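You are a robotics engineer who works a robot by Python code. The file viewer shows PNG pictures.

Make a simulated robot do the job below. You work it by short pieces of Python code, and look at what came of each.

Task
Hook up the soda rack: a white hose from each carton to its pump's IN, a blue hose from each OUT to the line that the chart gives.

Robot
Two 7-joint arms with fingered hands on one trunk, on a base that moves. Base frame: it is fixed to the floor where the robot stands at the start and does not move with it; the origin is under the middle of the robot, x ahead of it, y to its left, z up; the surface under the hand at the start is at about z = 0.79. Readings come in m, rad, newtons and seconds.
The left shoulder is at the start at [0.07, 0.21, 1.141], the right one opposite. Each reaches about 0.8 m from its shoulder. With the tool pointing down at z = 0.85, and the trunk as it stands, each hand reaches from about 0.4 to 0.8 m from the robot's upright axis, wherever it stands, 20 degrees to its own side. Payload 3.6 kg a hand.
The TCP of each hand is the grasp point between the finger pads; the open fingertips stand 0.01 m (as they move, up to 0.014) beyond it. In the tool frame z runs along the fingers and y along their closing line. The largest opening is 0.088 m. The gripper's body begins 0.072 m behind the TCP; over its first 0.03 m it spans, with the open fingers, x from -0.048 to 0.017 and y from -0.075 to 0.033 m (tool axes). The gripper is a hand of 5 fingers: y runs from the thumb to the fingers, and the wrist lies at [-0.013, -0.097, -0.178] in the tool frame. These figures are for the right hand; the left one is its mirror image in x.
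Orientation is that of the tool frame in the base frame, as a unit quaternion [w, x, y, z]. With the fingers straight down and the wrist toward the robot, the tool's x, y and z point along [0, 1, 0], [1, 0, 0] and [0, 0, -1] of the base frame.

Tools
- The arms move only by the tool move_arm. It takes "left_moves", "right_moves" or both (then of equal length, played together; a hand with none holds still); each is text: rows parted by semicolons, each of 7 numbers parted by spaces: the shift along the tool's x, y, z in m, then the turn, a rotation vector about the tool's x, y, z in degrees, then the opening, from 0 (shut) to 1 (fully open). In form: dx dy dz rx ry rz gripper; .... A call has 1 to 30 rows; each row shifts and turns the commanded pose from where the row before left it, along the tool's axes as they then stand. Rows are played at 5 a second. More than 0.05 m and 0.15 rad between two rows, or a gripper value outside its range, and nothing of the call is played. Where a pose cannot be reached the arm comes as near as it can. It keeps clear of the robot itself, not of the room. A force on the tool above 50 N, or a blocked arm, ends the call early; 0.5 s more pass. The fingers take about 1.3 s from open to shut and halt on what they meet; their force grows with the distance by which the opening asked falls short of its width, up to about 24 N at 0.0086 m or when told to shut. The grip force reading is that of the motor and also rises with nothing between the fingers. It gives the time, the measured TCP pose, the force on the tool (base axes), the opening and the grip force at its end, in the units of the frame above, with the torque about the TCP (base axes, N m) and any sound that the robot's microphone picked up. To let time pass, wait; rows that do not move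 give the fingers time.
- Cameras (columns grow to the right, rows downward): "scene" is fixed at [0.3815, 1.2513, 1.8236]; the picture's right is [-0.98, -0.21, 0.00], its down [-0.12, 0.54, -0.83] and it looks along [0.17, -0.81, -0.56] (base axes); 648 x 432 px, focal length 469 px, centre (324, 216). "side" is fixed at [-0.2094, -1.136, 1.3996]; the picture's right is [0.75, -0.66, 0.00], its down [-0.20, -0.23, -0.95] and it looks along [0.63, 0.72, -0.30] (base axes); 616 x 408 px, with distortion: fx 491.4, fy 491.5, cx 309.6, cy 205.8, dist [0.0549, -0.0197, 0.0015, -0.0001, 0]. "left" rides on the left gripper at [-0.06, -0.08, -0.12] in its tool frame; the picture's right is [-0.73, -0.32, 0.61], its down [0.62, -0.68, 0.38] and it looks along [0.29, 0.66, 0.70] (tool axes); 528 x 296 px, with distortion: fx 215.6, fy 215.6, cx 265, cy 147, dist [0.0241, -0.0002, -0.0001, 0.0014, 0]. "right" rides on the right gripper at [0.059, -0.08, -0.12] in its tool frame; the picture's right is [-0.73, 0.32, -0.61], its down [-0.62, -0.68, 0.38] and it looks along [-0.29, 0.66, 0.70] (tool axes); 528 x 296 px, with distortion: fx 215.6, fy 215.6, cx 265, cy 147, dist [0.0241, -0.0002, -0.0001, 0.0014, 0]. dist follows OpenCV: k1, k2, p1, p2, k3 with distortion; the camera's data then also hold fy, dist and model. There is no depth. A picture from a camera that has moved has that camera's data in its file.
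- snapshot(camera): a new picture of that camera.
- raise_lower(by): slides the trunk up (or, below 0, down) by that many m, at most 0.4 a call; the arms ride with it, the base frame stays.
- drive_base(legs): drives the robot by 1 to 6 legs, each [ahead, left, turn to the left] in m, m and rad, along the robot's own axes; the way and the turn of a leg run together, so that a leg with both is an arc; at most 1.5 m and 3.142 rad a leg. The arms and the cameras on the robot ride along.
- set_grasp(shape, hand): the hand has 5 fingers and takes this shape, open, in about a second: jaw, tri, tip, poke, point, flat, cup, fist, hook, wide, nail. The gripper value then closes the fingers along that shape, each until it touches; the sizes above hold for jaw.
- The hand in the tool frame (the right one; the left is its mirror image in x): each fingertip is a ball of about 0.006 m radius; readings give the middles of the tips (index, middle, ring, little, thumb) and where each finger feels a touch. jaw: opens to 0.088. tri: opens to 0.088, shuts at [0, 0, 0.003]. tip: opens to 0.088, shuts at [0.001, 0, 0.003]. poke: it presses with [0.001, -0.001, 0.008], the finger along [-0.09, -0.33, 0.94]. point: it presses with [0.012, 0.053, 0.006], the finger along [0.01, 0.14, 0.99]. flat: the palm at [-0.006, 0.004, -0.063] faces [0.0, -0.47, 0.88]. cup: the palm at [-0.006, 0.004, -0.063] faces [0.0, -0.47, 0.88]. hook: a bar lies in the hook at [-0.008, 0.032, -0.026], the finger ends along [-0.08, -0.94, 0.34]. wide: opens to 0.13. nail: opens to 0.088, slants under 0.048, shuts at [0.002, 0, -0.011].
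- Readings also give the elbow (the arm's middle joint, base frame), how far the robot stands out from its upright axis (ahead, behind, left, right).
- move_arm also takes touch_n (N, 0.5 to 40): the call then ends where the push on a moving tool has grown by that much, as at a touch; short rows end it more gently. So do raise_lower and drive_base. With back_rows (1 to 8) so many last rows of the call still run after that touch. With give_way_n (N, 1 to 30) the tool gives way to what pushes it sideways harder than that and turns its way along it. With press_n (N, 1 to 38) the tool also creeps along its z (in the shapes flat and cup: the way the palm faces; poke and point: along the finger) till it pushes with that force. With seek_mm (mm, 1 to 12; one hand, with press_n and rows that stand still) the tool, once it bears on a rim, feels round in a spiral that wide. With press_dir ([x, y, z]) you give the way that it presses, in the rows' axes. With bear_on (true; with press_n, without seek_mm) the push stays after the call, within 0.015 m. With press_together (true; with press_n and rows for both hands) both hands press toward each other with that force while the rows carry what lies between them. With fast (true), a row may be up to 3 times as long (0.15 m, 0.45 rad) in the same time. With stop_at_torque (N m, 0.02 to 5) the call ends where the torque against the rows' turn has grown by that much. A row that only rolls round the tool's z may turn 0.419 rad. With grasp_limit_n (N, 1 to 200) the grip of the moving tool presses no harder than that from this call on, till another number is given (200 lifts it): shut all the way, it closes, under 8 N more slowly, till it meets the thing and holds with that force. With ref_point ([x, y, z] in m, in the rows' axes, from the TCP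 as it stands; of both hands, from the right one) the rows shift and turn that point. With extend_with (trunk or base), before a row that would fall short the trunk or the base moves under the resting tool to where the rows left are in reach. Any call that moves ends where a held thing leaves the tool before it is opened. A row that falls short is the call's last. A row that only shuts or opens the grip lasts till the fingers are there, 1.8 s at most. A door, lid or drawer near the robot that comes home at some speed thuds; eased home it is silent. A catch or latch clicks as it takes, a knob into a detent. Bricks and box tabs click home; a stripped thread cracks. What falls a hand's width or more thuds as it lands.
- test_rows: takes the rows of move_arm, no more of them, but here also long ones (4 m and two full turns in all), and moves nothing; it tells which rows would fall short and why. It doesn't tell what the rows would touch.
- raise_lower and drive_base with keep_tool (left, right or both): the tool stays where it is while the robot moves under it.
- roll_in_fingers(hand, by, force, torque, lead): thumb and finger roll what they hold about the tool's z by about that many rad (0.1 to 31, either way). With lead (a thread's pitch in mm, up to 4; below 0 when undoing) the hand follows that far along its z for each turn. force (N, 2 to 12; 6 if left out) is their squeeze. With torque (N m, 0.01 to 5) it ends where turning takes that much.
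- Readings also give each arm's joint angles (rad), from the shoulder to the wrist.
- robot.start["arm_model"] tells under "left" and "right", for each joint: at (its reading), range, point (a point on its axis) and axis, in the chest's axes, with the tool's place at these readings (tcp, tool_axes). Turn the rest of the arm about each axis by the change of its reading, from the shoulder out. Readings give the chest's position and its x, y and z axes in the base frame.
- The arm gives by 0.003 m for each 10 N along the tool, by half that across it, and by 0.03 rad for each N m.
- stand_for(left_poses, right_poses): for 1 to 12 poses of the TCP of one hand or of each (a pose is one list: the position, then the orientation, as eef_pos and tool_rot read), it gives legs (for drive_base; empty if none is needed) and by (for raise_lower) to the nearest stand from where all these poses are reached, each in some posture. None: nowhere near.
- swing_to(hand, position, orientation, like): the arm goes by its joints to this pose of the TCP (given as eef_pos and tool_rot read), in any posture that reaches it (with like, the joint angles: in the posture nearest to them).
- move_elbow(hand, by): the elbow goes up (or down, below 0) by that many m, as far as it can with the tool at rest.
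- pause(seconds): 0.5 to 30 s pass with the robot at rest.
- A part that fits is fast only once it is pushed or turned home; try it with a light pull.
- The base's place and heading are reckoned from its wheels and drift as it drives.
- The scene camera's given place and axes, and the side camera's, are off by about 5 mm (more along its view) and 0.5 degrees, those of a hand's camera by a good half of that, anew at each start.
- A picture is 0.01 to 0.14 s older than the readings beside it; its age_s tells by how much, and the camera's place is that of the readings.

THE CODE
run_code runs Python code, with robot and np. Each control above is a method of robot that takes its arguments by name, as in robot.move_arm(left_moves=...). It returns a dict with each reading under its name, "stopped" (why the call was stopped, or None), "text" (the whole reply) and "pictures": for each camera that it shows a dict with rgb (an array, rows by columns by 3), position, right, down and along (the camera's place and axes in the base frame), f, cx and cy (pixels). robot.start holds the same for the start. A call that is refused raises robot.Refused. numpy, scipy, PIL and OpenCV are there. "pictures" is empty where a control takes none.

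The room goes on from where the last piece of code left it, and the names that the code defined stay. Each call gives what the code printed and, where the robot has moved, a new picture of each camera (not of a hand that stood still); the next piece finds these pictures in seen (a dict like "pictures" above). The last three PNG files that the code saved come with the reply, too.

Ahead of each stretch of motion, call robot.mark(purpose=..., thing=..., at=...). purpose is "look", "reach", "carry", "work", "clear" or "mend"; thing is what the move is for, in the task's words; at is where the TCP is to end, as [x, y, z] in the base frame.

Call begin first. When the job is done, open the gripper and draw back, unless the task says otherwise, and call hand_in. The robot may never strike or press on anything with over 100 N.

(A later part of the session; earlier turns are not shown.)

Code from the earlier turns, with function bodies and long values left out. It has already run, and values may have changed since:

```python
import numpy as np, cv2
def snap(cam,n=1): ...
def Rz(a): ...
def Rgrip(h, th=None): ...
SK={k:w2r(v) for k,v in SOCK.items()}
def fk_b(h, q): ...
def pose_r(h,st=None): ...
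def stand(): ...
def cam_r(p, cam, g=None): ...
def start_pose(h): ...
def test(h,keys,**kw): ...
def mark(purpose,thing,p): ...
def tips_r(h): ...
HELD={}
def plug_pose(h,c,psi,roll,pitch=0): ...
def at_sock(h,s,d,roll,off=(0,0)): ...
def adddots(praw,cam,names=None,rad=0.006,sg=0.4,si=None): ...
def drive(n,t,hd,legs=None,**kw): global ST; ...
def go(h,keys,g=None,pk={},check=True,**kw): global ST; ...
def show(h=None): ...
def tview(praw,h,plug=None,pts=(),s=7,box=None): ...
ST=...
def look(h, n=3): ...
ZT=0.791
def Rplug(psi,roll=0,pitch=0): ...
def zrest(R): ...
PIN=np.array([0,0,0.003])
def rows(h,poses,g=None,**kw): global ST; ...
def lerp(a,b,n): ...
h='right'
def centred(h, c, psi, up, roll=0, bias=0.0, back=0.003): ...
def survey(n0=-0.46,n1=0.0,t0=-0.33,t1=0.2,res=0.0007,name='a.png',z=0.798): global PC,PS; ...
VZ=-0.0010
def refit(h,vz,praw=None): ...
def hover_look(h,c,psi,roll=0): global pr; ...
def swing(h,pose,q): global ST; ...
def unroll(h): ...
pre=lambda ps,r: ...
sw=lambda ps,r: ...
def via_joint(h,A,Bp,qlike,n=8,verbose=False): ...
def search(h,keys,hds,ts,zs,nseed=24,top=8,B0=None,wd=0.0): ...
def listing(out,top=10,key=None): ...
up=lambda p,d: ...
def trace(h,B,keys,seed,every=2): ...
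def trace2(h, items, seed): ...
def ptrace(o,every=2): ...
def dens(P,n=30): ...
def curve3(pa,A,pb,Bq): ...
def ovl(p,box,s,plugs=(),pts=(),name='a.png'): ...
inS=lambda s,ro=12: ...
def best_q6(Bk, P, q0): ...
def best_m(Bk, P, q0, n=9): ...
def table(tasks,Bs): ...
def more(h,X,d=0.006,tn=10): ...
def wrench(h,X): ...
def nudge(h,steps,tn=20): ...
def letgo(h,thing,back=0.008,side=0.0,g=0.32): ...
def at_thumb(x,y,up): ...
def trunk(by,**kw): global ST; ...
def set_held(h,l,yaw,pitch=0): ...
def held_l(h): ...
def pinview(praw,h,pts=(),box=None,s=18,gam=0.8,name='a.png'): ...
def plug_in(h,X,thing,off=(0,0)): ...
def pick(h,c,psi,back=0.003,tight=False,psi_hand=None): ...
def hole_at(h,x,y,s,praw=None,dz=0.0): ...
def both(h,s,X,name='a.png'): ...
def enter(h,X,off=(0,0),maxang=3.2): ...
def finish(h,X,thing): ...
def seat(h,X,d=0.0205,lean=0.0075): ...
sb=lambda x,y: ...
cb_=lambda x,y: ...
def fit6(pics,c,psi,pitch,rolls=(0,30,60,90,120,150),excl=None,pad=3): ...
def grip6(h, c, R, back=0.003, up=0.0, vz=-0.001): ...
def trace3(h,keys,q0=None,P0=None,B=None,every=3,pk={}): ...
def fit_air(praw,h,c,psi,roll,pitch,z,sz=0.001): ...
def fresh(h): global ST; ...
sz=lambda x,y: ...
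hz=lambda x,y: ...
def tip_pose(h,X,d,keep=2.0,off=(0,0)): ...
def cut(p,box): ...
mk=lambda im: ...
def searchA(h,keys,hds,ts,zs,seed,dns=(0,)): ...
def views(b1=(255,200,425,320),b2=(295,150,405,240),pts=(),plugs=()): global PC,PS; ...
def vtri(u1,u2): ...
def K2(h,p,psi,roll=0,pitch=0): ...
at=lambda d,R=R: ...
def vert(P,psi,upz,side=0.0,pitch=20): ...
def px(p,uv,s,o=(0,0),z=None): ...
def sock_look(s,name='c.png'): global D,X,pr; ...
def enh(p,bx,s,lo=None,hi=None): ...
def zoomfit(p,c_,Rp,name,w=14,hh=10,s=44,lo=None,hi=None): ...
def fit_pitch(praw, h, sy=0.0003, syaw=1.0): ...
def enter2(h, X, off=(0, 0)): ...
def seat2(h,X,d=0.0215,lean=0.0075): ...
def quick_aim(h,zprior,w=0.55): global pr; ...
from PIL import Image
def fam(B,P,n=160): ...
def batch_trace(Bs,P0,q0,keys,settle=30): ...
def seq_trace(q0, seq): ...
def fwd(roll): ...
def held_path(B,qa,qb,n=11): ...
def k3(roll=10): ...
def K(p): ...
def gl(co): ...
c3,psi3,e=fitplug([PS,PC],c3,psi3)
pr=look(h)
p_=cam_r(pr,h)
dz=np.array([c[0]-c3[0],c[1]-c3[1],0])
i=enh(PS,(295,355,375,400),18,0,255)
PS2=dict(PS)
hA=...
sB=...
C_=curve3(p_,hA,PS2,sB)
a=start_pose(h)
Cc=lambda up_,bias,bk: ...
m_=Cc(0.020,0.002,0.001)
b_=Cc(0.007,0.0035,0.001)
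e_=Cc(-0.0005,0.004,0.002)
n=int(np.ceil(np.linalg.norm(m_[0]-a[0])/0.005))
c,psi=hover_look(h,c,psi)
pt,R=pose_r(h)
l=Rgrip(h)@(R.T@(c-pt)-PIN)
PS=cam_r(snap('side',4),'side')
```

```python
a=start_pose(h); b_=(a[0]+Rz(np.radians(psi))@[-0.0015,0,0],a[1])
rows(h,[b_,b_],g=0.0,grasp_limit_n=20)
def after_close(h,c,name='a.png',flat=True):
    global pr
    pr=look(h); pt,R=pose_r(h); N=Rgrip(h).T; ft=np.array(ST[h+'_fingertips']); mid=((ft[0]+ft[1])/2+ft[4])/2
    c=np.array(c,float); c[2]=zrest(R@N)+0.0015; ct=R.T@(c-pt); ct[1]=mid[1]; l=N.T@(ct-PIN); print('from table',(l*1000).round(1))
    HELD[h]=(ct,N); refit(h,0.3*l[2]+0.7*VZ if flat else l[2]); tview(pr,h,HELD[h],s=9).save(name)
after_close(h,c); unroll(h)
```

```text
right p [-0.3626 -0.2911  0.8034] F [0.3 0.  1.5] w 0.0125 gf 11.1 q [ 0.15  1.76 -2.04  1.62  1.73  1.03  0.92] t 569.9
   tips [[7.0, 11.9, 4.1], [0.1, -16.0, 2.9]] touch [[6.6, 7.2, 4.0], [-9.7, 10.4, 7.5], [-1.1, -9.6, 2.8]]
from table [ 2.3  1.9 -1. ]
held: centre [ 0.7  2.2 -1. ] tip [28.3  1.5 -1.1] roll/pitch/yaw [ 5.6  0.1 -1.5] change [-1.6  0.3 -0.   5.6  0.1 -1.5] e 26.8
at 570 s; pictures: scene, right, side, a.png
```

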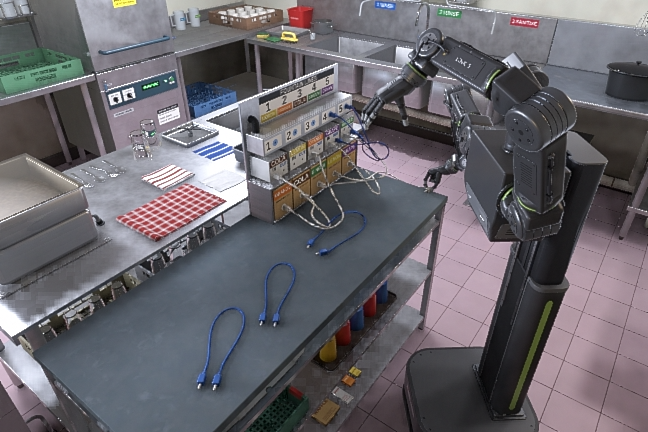

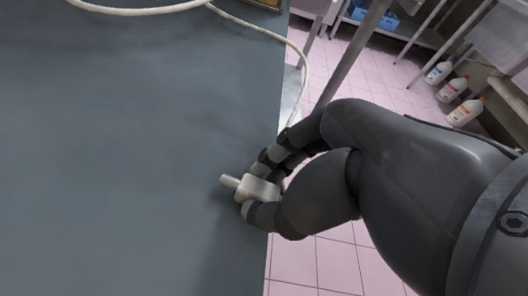

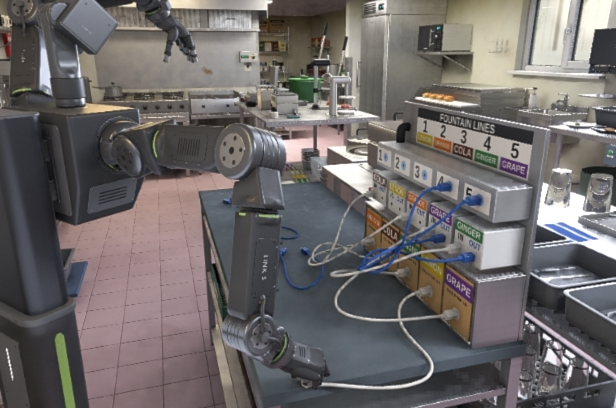

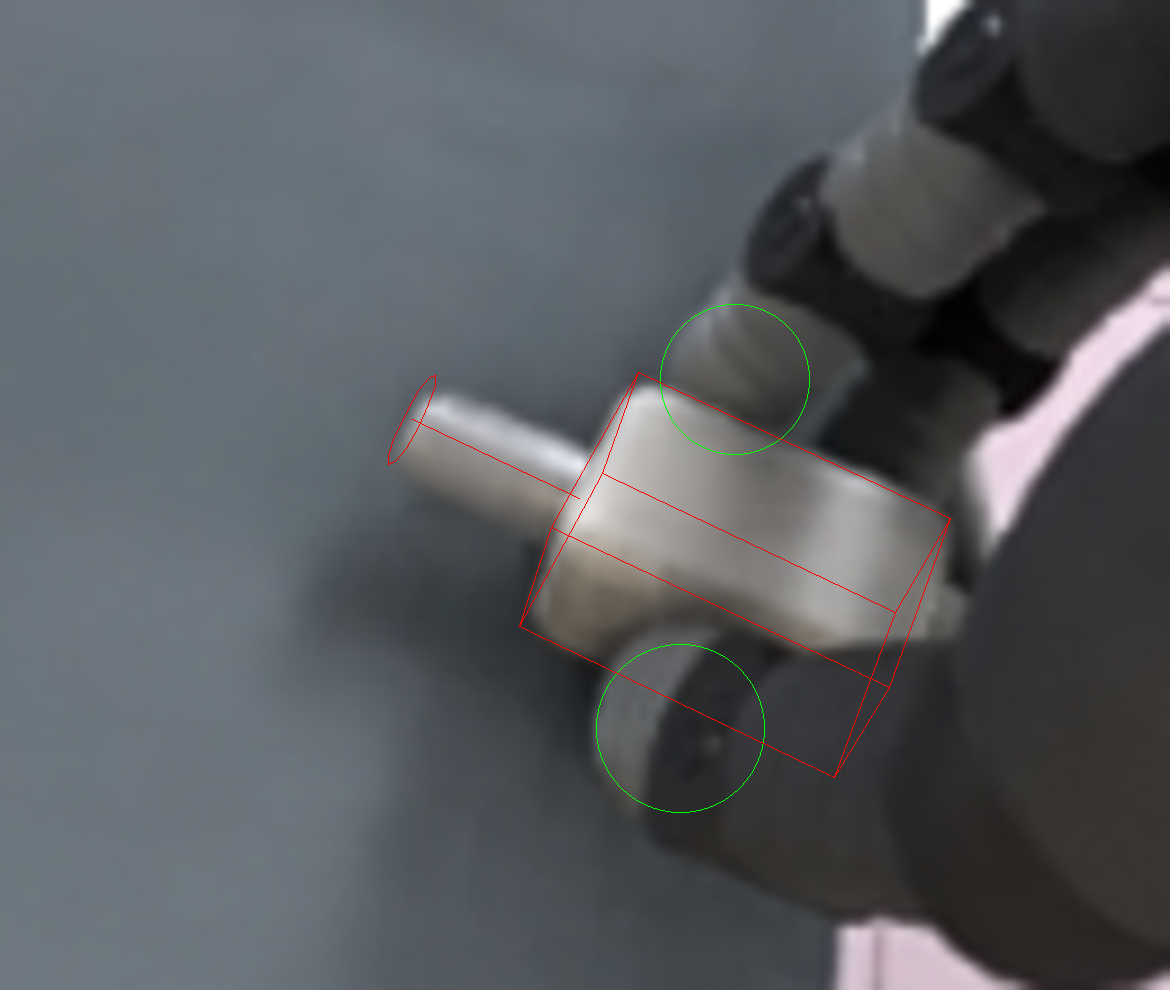

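```python
pr=look(h); show(h); print(np.array(ST['right_fingertips'])*1000)
tview(pr,h,HELD[h],s=9).save('a.png')
def keys3(): return [plug_pose(h,[-0.362,-0.283,0.825],84,0),plug_pose(h,[-0.38,-0.21,0.845],125,0),plug_pose(h,[-0.39,-0.12,0.85],165,0),plug_pose(h,[-0.39,-0.04,0.85],205,0)]
trace3(h,keys3(),every=3); print(test(h,keys3()))
```

```text
right p [-0.3614 -0.2911  0.8033] F [0.3 0.  1.5] w 0.0125 gf 11.1 q [ 0.15  1.76 -2.04  1.62  1.73  1.03  0.92] t 569.9
   tips [[7.0, 11.9, 4.1], [0.1, -16.0, 2.9]] touch [[6.6, 7.2, 4.0], [-9.7, 10.4, 7.5], [-1.1, -9.6, 2.8]]
[[  7.   11.9   4.1]
 [ -7.5  12.6   4.1]
 [-21.   -5.2 -45.5]
 [-30.7  -7.6 -51.7]
 [  0.1 -16.    2.9]]
   0.38 [-0.36 -0.27  0.83] [ 0.11  1.84 -1.94  1.61  1.39  1.03  0.93]
   0.41 [-0.37 -0.22  0.85] [ 0.1   1.89 -1.81  1.62  1.02  1.    0.9 ]
   0.49 [-0.38 -0.17  0.85] [ 0.07  1.92 -1.6   1.67  0.64  0.92  0.93]
   0.56 [-0.39 -0.12  0.85] [-0.01  1.92 -1.31  1.74  0.23  0.86  1.06]
   0.53 [-0.39 -0.08  0.85] [-0.14  1.87 -0.95  1.78 -0.23  0.88  1.28]
   0.38 [-0.39 -0.04  0.85] [-0.27  1.74 -0.58  1.8  -0.66  1.03  1.52]
  min margin 0.38 min |q6| 0.85 18 rows
every row is in reach
at 570 s; pictures: scene, side, a.png
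```

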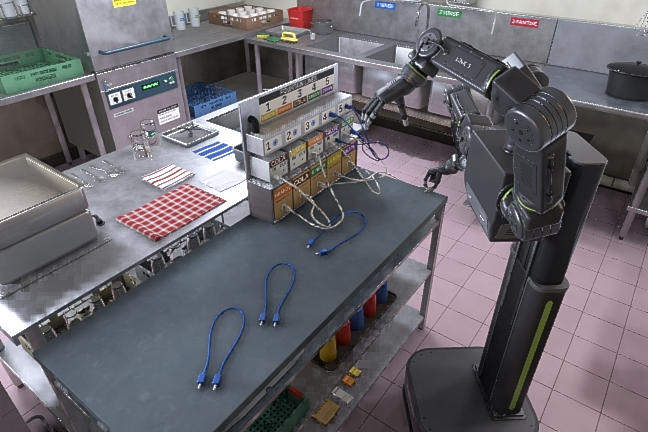

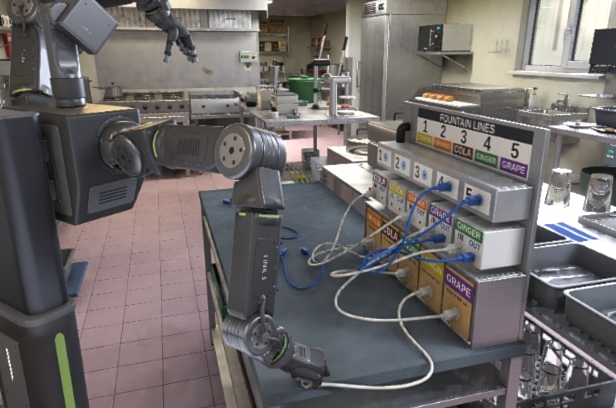

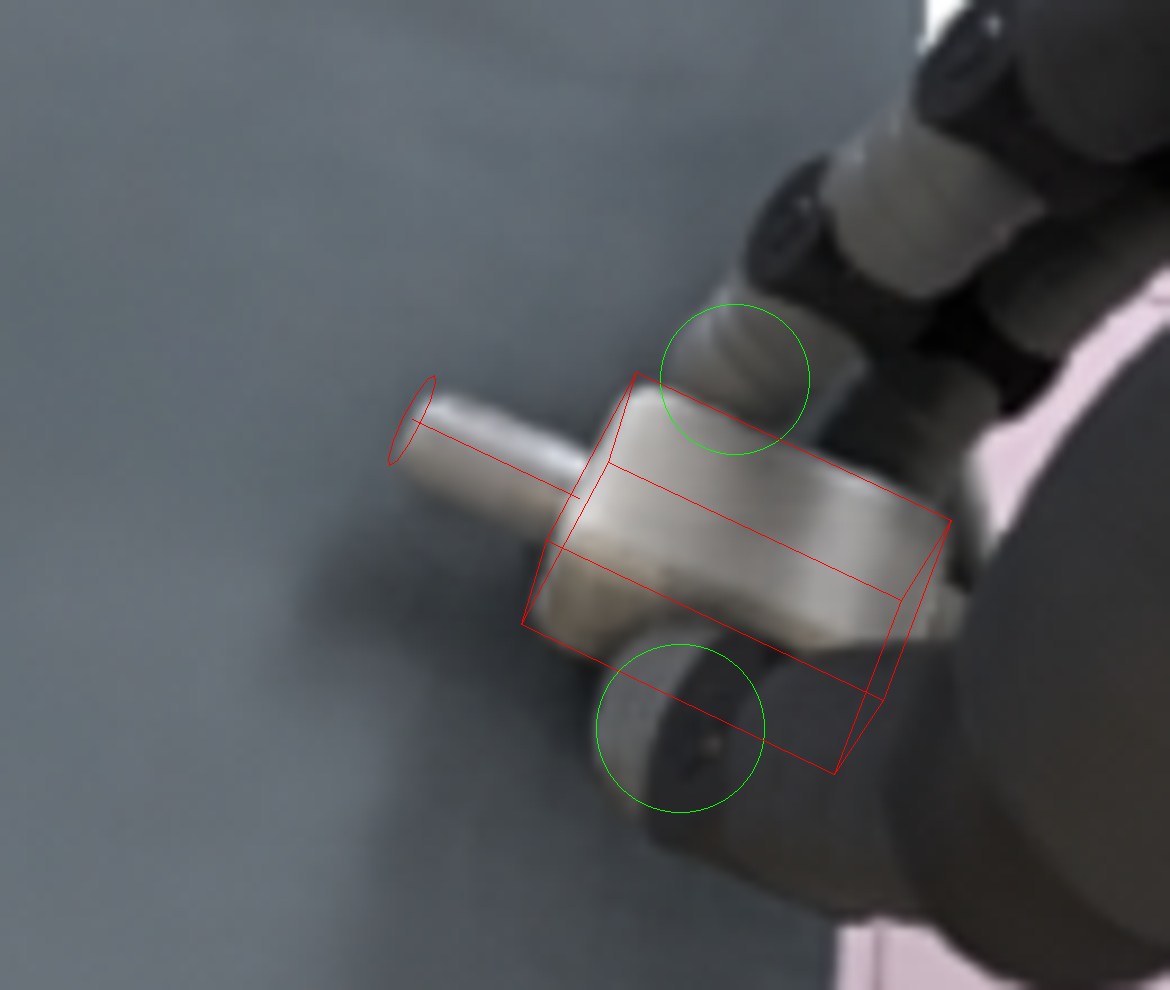

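```python
mark('carry','white hose of the LEMON carton',at_sock(h,'I2',0.024,10)[0])
if go(h,keys3()):
    pr=look(h); tview(pr,h,HELD[h],s=7).save('c.png'); views((235,180,480,400),(270,110,450,265))
```

```text
go 18 rows; off mm [-3.  -0.5 -0.7] deg [-0.02  0.03  0.15]
right p [-0.3922 -0.0376  0.853 ] F [-0.1  0.  -0.2] w 0.0102 gf 20.0 q [-0.47  1.84 -0.48  1.83 -0.52  0.96  1.4 ] t 574.0
   tips [[6.9, 11.5, 2.9], [0.0, -12.3, 2.0]] touch [[6.9, 9.7, 3.0], [-5.5, 9.1, 2.8], [0.6, -7.9, 1.8]]
scales (235, 180) 6 (270, 110) 7
at 574 s; pictures: scene, right, side, c.png, a.png, b.png
```

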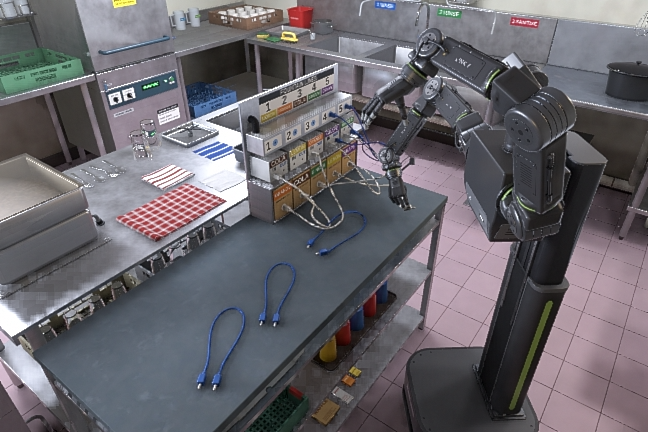

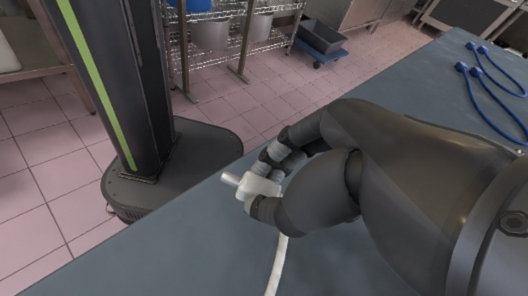

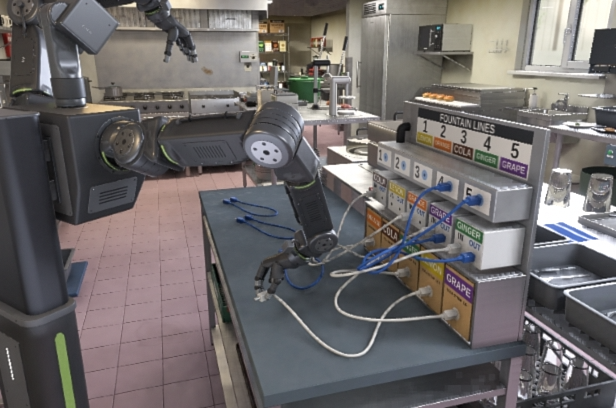

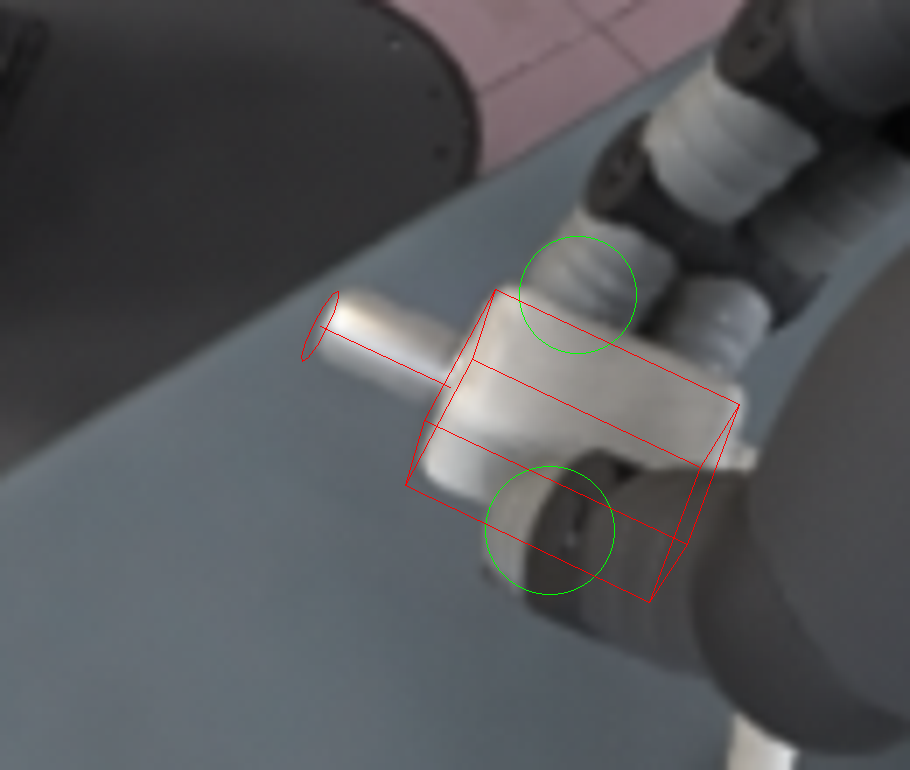

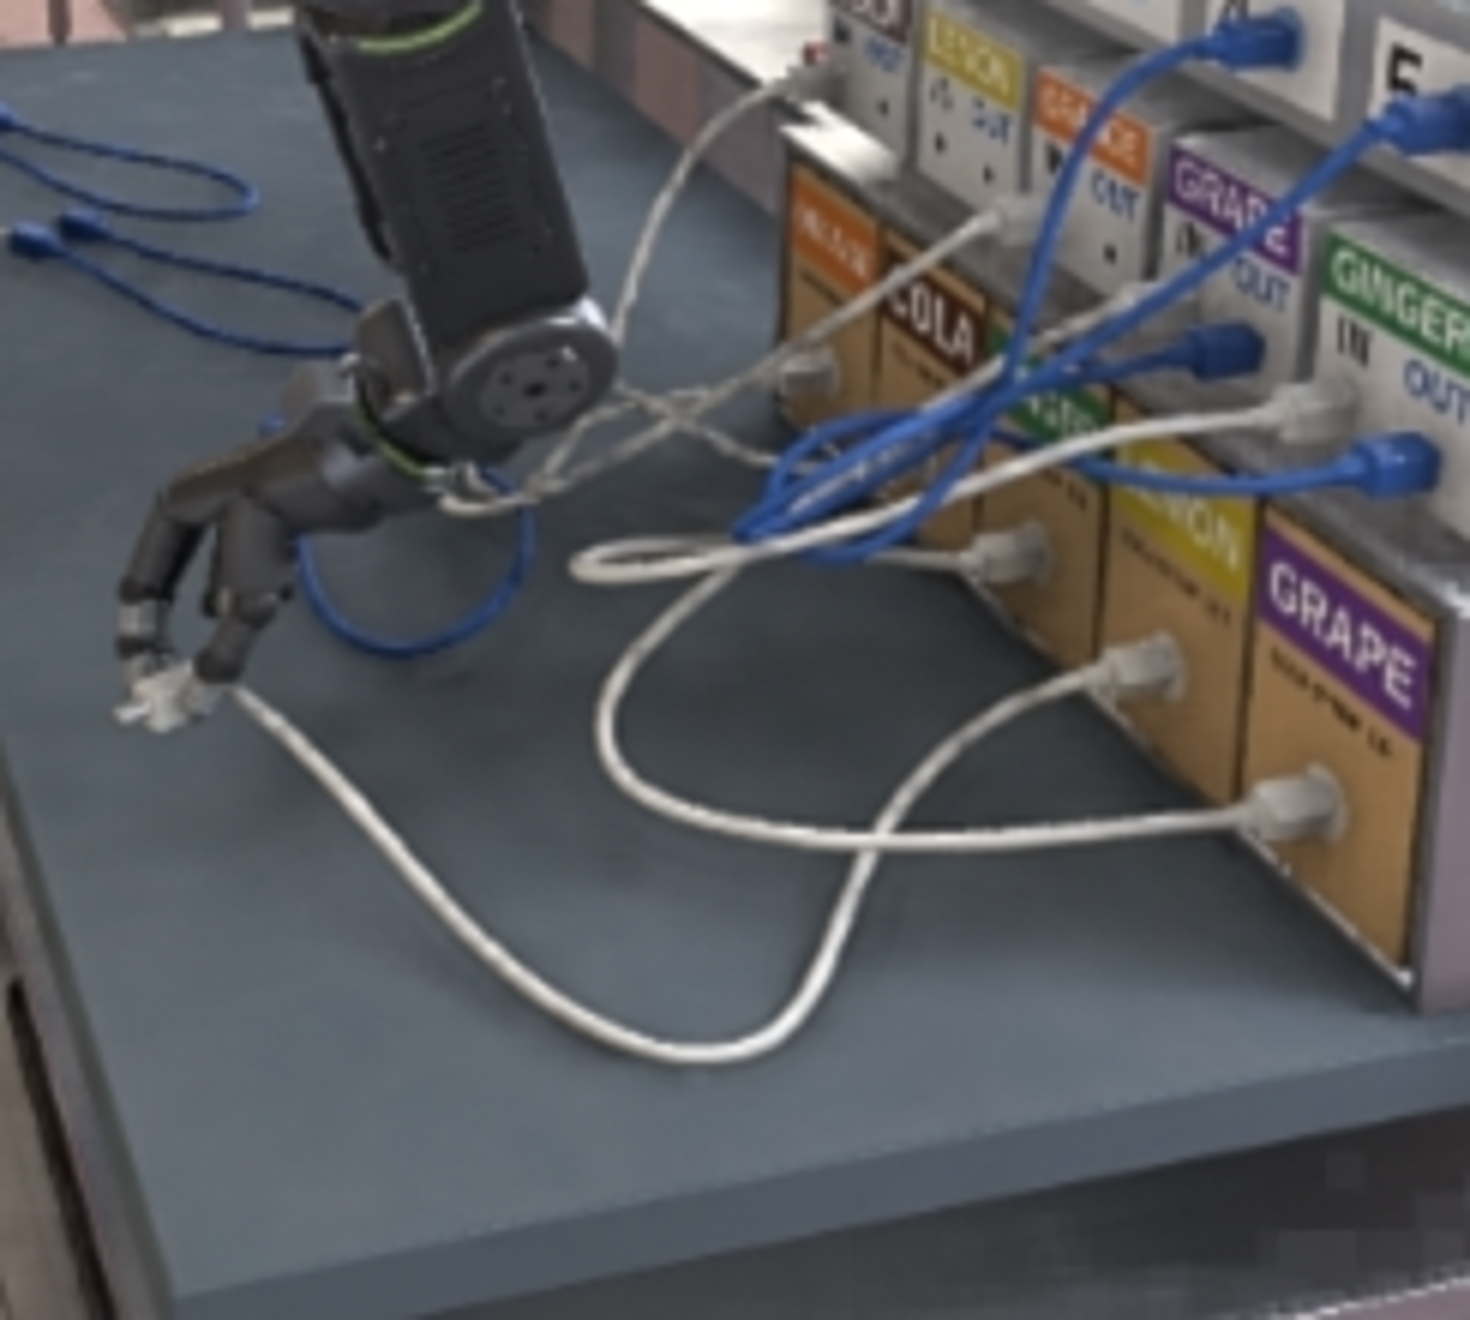

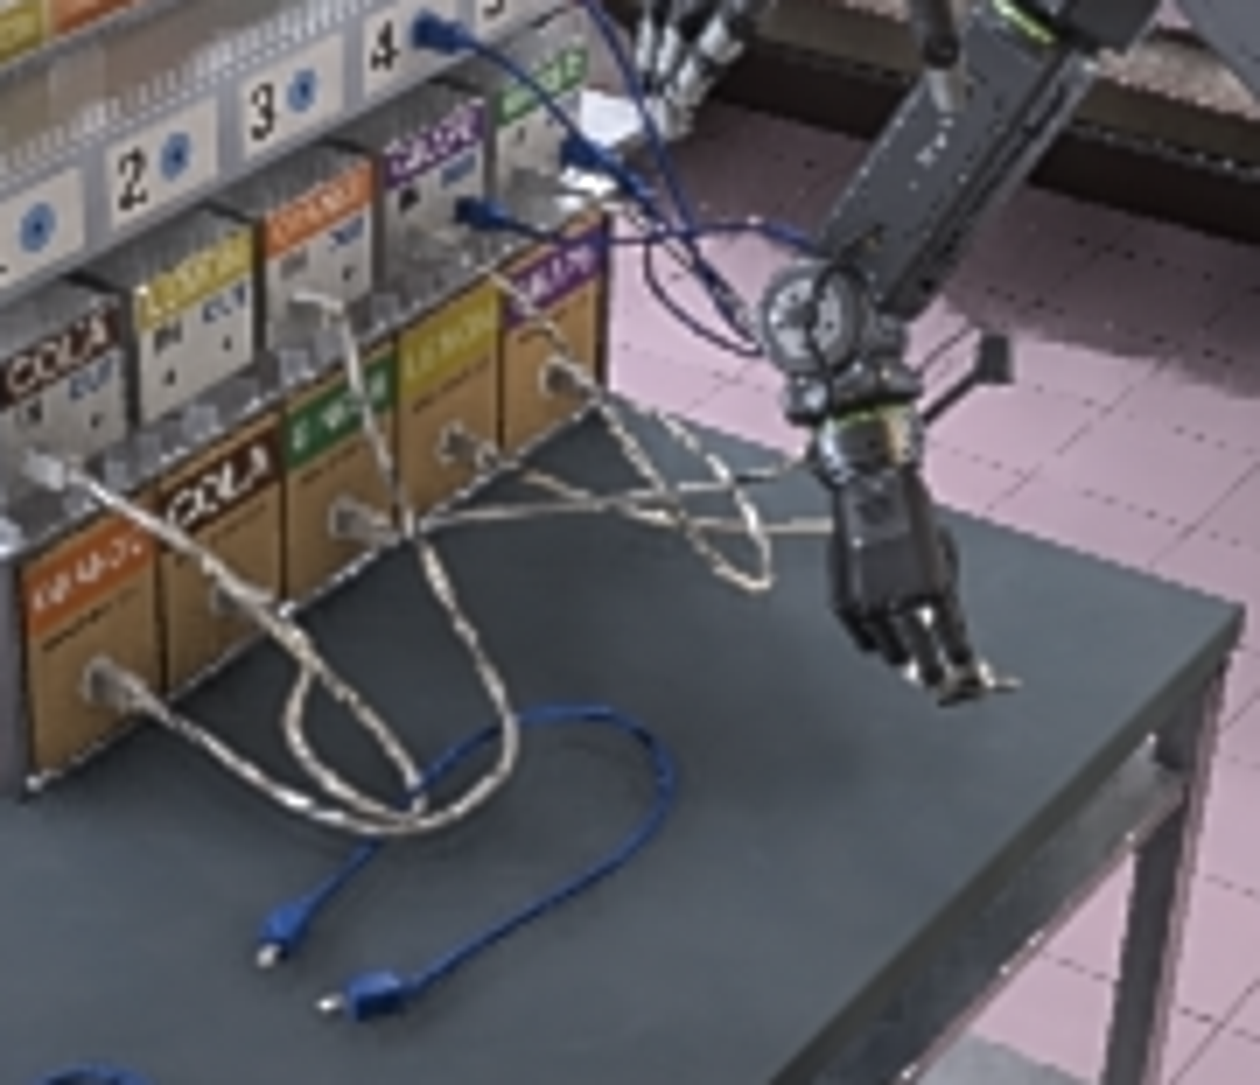

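```python
survey(-0.47,0.0,0.0,1.0,0.0009,'a.png')
set_held(h,[0.3,1.2,-1.0],-0.5,0)
qn=np.array(ST['right_joint angles'])
def kk(roll=10): return [plug_pose(h,[-0.30,0.165,0.96],250,0),plug_pose(h,[-0.21,0.15,1.025],300,5),plug_pose(h,[-0.115,0.14,1.01],348,roll),at_sock(h,'I2',0.024,roll)]
for S_ in [(-0.78,0.2,1.0,1.2),(-0.77,0.22,1.0,1.2),(-0.76,0.17,1.1,1.2),(-0.77,0.25,0.9,1.2)]:
    S_=np.array(S_); x_,R_,_,_=fk_b(h,qn[None]); P0=(np.array([S_[0],S_[1],S_[3]])+Rz(S_[2])@x_[0],Rz(S_[2])@R_[0]); print(S_,P0[0].round(3))
    print(trace3(h,kk(),q0=qn,P0=P0,B=S_,every=0).round(2))
```

```text
[-0.78  0.2   1.    1.2 ] [-0.333  0.179  0.853]
  min margin 0.04 min |q6| 1.01 20 rows
[-0.38  2.16 -0.45  1.59 -1.56  1.01 -0.24]
[-0.77  0.22  1.    1.2 ] [-0.323  0.199  0.853]
  min margin 0.07 min |q6| 0.99 20 rows
[-0.28  2.16 -0.55  1.65 -1.6   0.99 -0.22]
[-0.76  0.17  1.1   1.2 ] [-0.313  0.194  0.853]
  min margin 0.07 min |q6| 1.0 19 rows
[-0.22  2.19 -0.64  1.71 -1.57  1.   -0.14]
[-0.77  0.25  0.9   1.2 ] [-0.327  0.184  0.853]
  min margin 0.05 min |q6| 1.0 20 rows
[-0.4   2.16 -0.4   1.63 -1.62  1.   -0.25]
at 574 s; pictures: none, as the robot has not moved
```

```python
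S_=np.array((-0.77,0.22,1.05,1.2)); P0=(np.array([S_[0],S_[1],S_[3]])+Rz(S_[2])@x_[0],Rz(S_[2])@R_[0]); print(P0[0])
def kk(): return [plug_pose(h,[-0.29,0.18,0.94],255,8),plug_pose(h,[-0.21,0.155,1.01],305,15),plug_pose(h,[-0.115,0.14,1.005],348,12),at_sock(h,'I2',0.024,10)]
trace3(h,kk(),q0=qn,P0=P0,B=S_,every=2)
survey(-0.47,0.0,0.0,1.0,0.0011,'a.png')
```

```text
[-0.3223  0.2212  0.8534]
   0.39 [-0.31  0.21  0.89] [-0.4   1.98 -0.53  1.89 -0.56  1.03  1.34]
   0.3 [-0.29  0.19  0.94] [-0.31  2.15 -0.57  1.97 -0.64  1.11  1.23]
   0.24 [-0.27  0.17  0.96] [-0.27  2.24 -0.56  2.01 -0.76  1.17  1.1 ]
   0.22 [-0.25  0.17  0.98] [-0.23  2.31 -0.57  2.04 -0.88  1.19  0.94]
   0.2 [-0.22  0.16  1.  ] [-0.15  2.37 -0.61  2.09 -1.02  1.19  0.78]
   0.19 [-0.19  0.15  1.01] [-0.11  2.38 -0.64  2.1  -1.18  1.18  0.59]
   0.21 [-0.16  0.15  1.01] [-0.09  2.36 -0.69  2.07 -1.35  1.13  0.38]
   0.24 [-0.12  0.14  1.01] [-0.05  2.33 -0.75  2.02 -1.51  1.06  0.15]
   0.37 [-0.05  0.14  0.99] [-0.12  2.19 -0.72  1.76 -1.6   1.   -0.14]
   0.42 [-0.03  0.14  0.99] [-0.16  2.15 -0.69  1.67 -1.62  0.98 -0.22]
  min margin 0.18 min |q6| 0.98 19 rows
at 574 s; pictures: a.png
```

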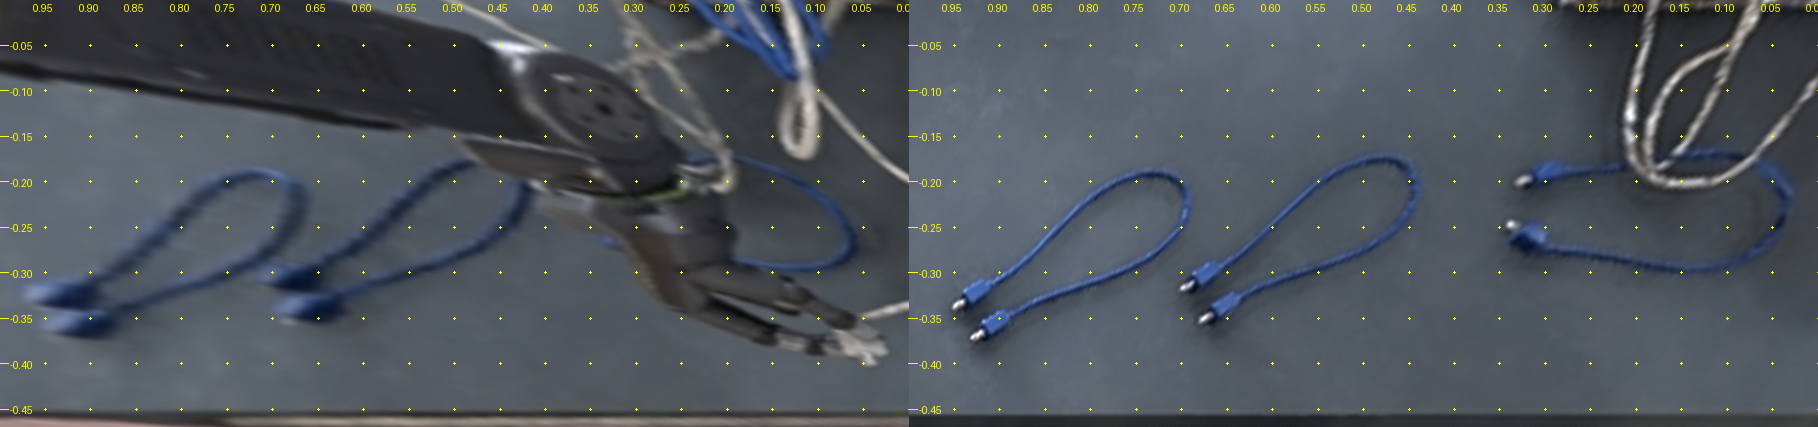

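```python
drive(-0.77,0.21,1.03); show(h)
views((235,180,480,400),(270,110,450,265))
```

```text
drove [[0.095, 0.026, 0.348]] stand [-0.767  0.211  1.016  1.202] None
right p [-0.318   0.2     0.8552] F [ 0.4 -0.2 -0.2] w 0.0098 gf 19.4 q [-0.47  1.84 -0.49  1.83 -0.52  0.96  1.4 ] t 576.2
   tips [[6.9, 11.5, 2.9], [1.5, -12.1, 2.5]] touch [[6.9, 8.4, 3.6], [-6.4, 8.4, 3.0], [0.5, -7.6, 2.2]]
scales (235, 180) 6 (270, 110) 7
at 576 s; pictures: scene, right, left, side, a.png, b.png
```

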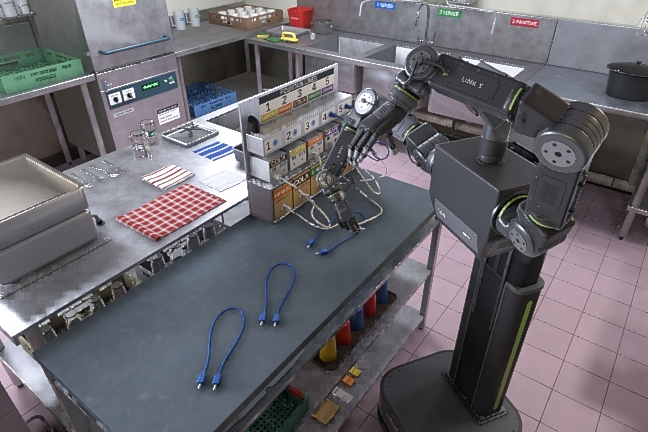

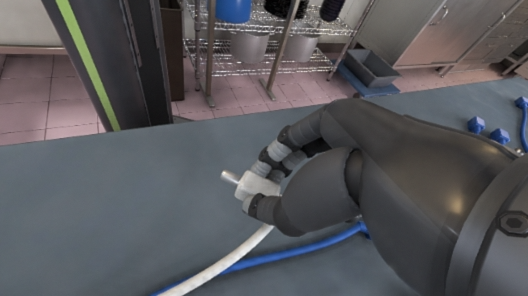

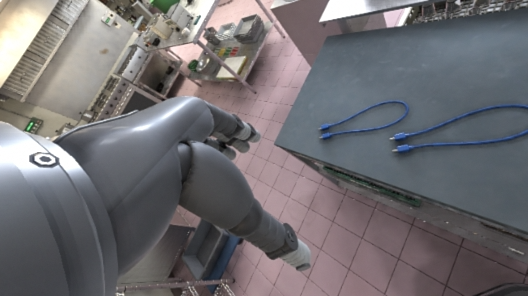

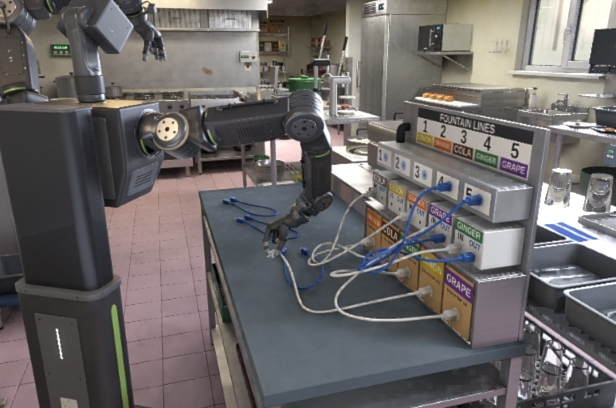

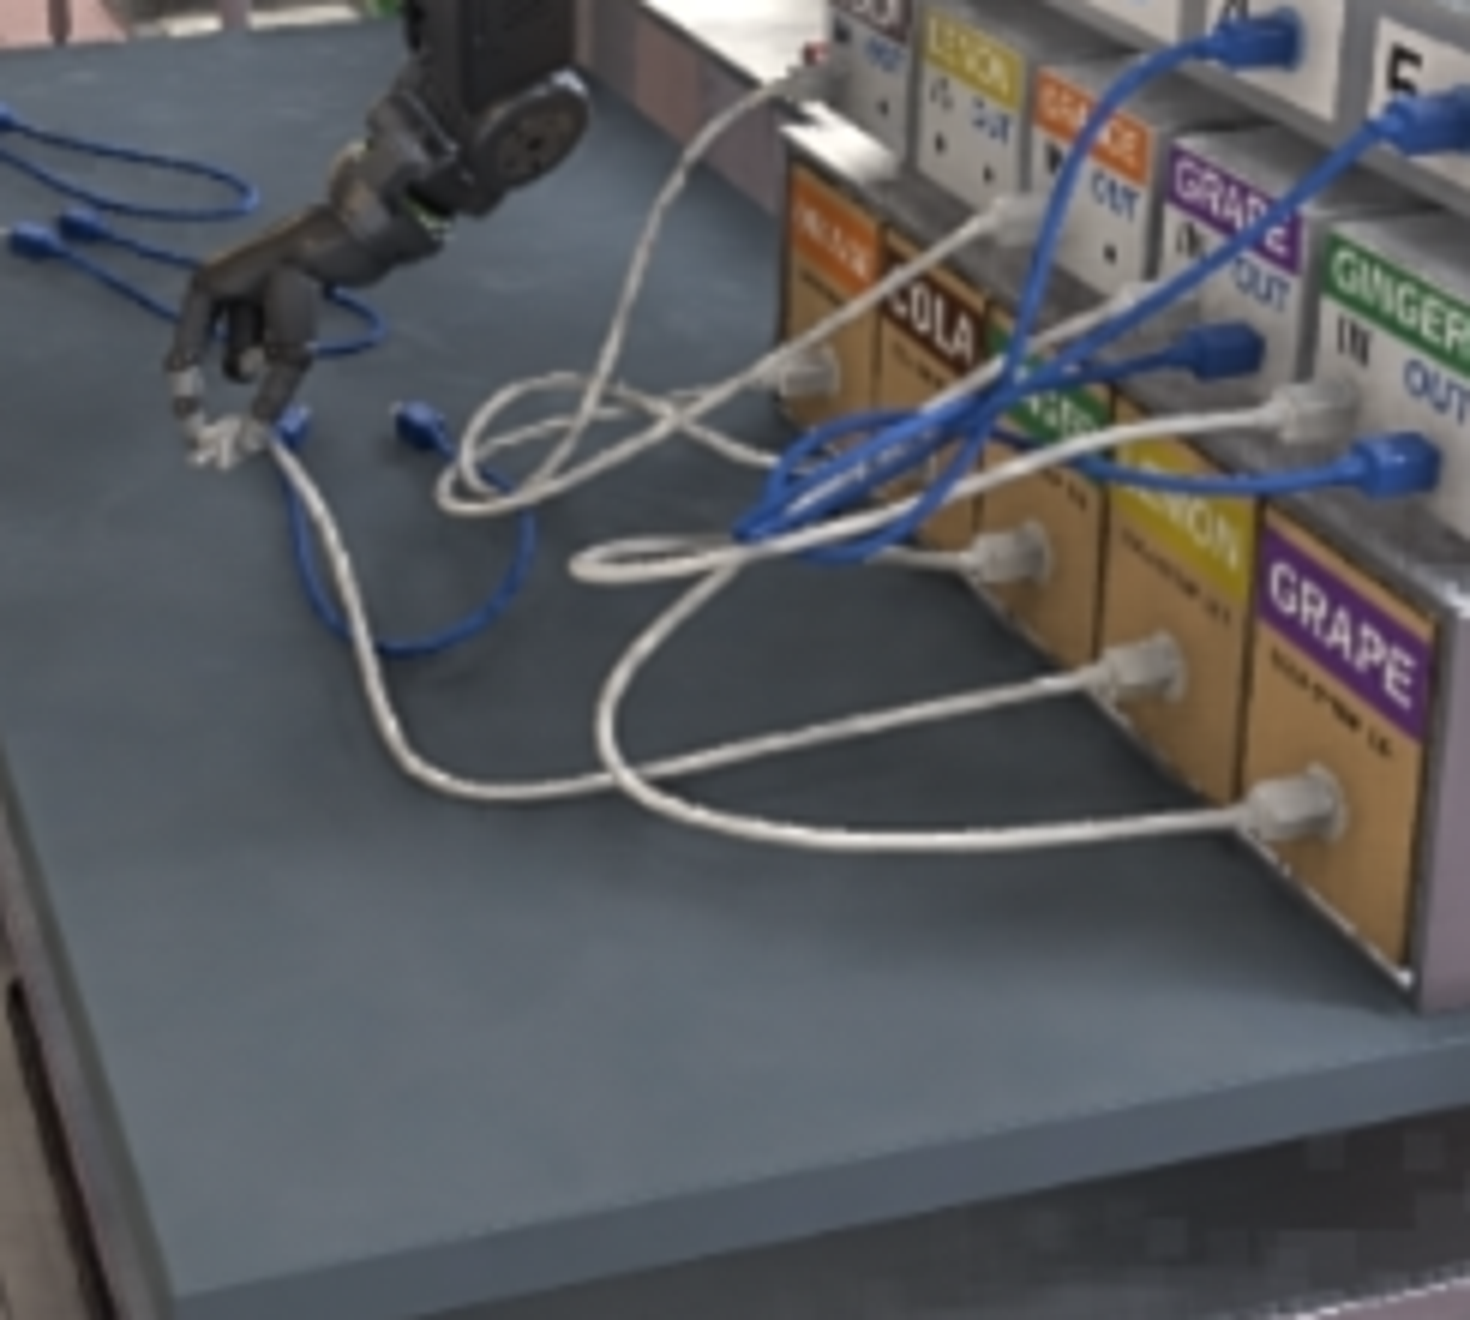

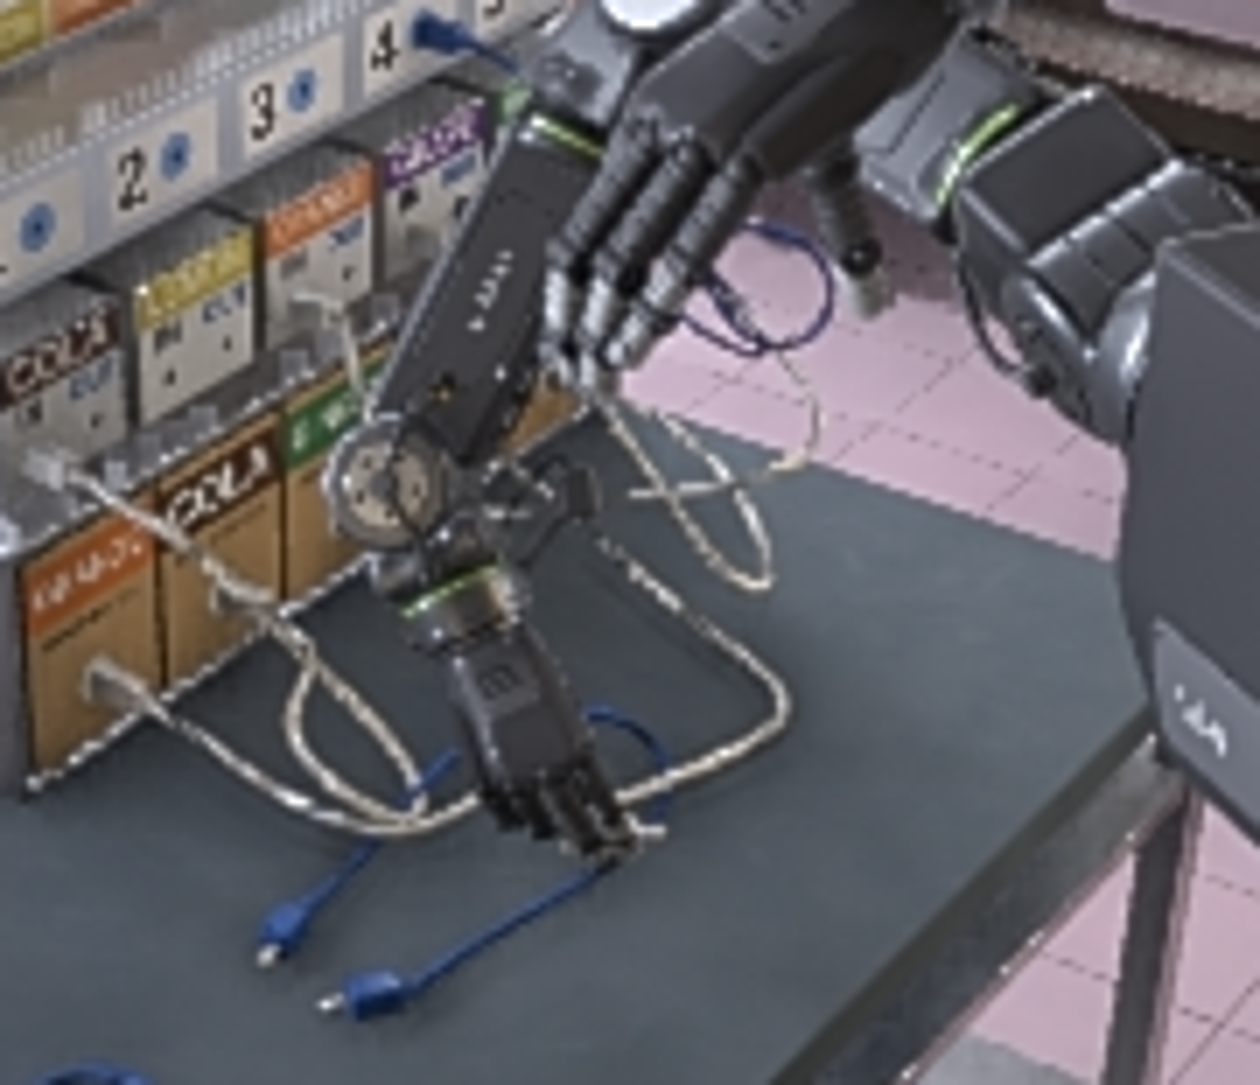

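```python
qn=np.array(ST['right_joint angles']); S_=stand(); S_[3]=1.30; p0_,R0_=start_pose(h)
def kk(): return [plug_pose(h,[-0.285,0.165,1.04],235,5),plug_pose(h,[-0.22,0.15,1.07],290,10),plug_pose(h,[-0.13,0.14,1.035],345,10),at_sock(h,'I2',0.030,10)]
q_=trace3(h,kk(),q0=qn,P0=(up(p0_,1.3-stand()[3]),R0_),B=S_,every=3)
```

```text
0.29 [-0.29  0.17  1.04] [-0.26  2.11 -0.64  1.88 -0.47  1.12  1.27]
   0.19 [-0.26  0.16  1.06] [-0.34  2.19 -0.52  1.88 -0.64  1.22  1.11]
   0.19 [-0.23  0.15  1.07] [-0.39  2.28 -0.47  1.92 -0.8   1.22  0.91]
   0.23 [-0.2   0.15  1.07] [-0.41  2.31 -0.45  1.96 -1.03  1.18  0.71]
   0.27 [-0.17  0.14  1.05] [-0.43  2.29 -0.47  1.99 -1.31  1.1   0.53]
   0.34 [-0.12  0.14  1.03] [-0.42  2.23 -0.53  1.96 -1.61  1.    0.33]
   0.5 [-0.03  0.14  0.99] [-0.62  2.01 -0.36  1.6  -1.78  0.91 -0.01]
  min margin 0.18 min |q6| 0.91 21 rows
at 576 s; pictures: none, as the robot has not moved
```

```python
trunk(1.30-stand()[3])
if go(h,kk()):
    pr=look(h,4); adddots(pr,h,['O1','I2','O2','O3'],0.012)
    pinview(pr,h,[SK['I2']],name='a.png')
```

```text
right p [-0.3185  0.2011  0.952 ] F [-1.4 -0.3 -0.2] w 0.0103 gf 20.5 q [-0.46  1.85 -0.49  1.83 -0.51  0.96  1.4 ] t 578.0
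   tips [[6.9, 11.5, 2.9], [-0.8, -11.8, 1.9]] touch [[6.8, 9.1, 3.8], [-6.0, 9.8, 2.8], [-0.3, -8.3, 2.1]]
[-0.767  0.211  1.016  1.298]
go 21 rows; off mm [ 0.  -0.1 -0.8] deg [-0.01  0.2  -0.13]
right p [-0.0319  0.1349  0.986 ] F [ 0.1  0.6 -0.2] w 0.0106 gf 20.1 q [-0.64  2.06 -0.41  1.6  -1.73  0.86  0.01] t 582.8
   tips [[6.9, 11.5, 2.9], [-0.9, -12.3, 2.0]] touch [[7.2, 8.8, 2.4], [-8.1, 9.0, 2.9], [-1.1, -8.2, 2.5]]
{'O1': ([3.3, -4.4], 0.6), 'I2': ([1.4, -3.6], 0.4), 'O2': ([0.5, -2.7], 0.5)}
at 583 s; pictures: scene, right, left, side, a.png
```

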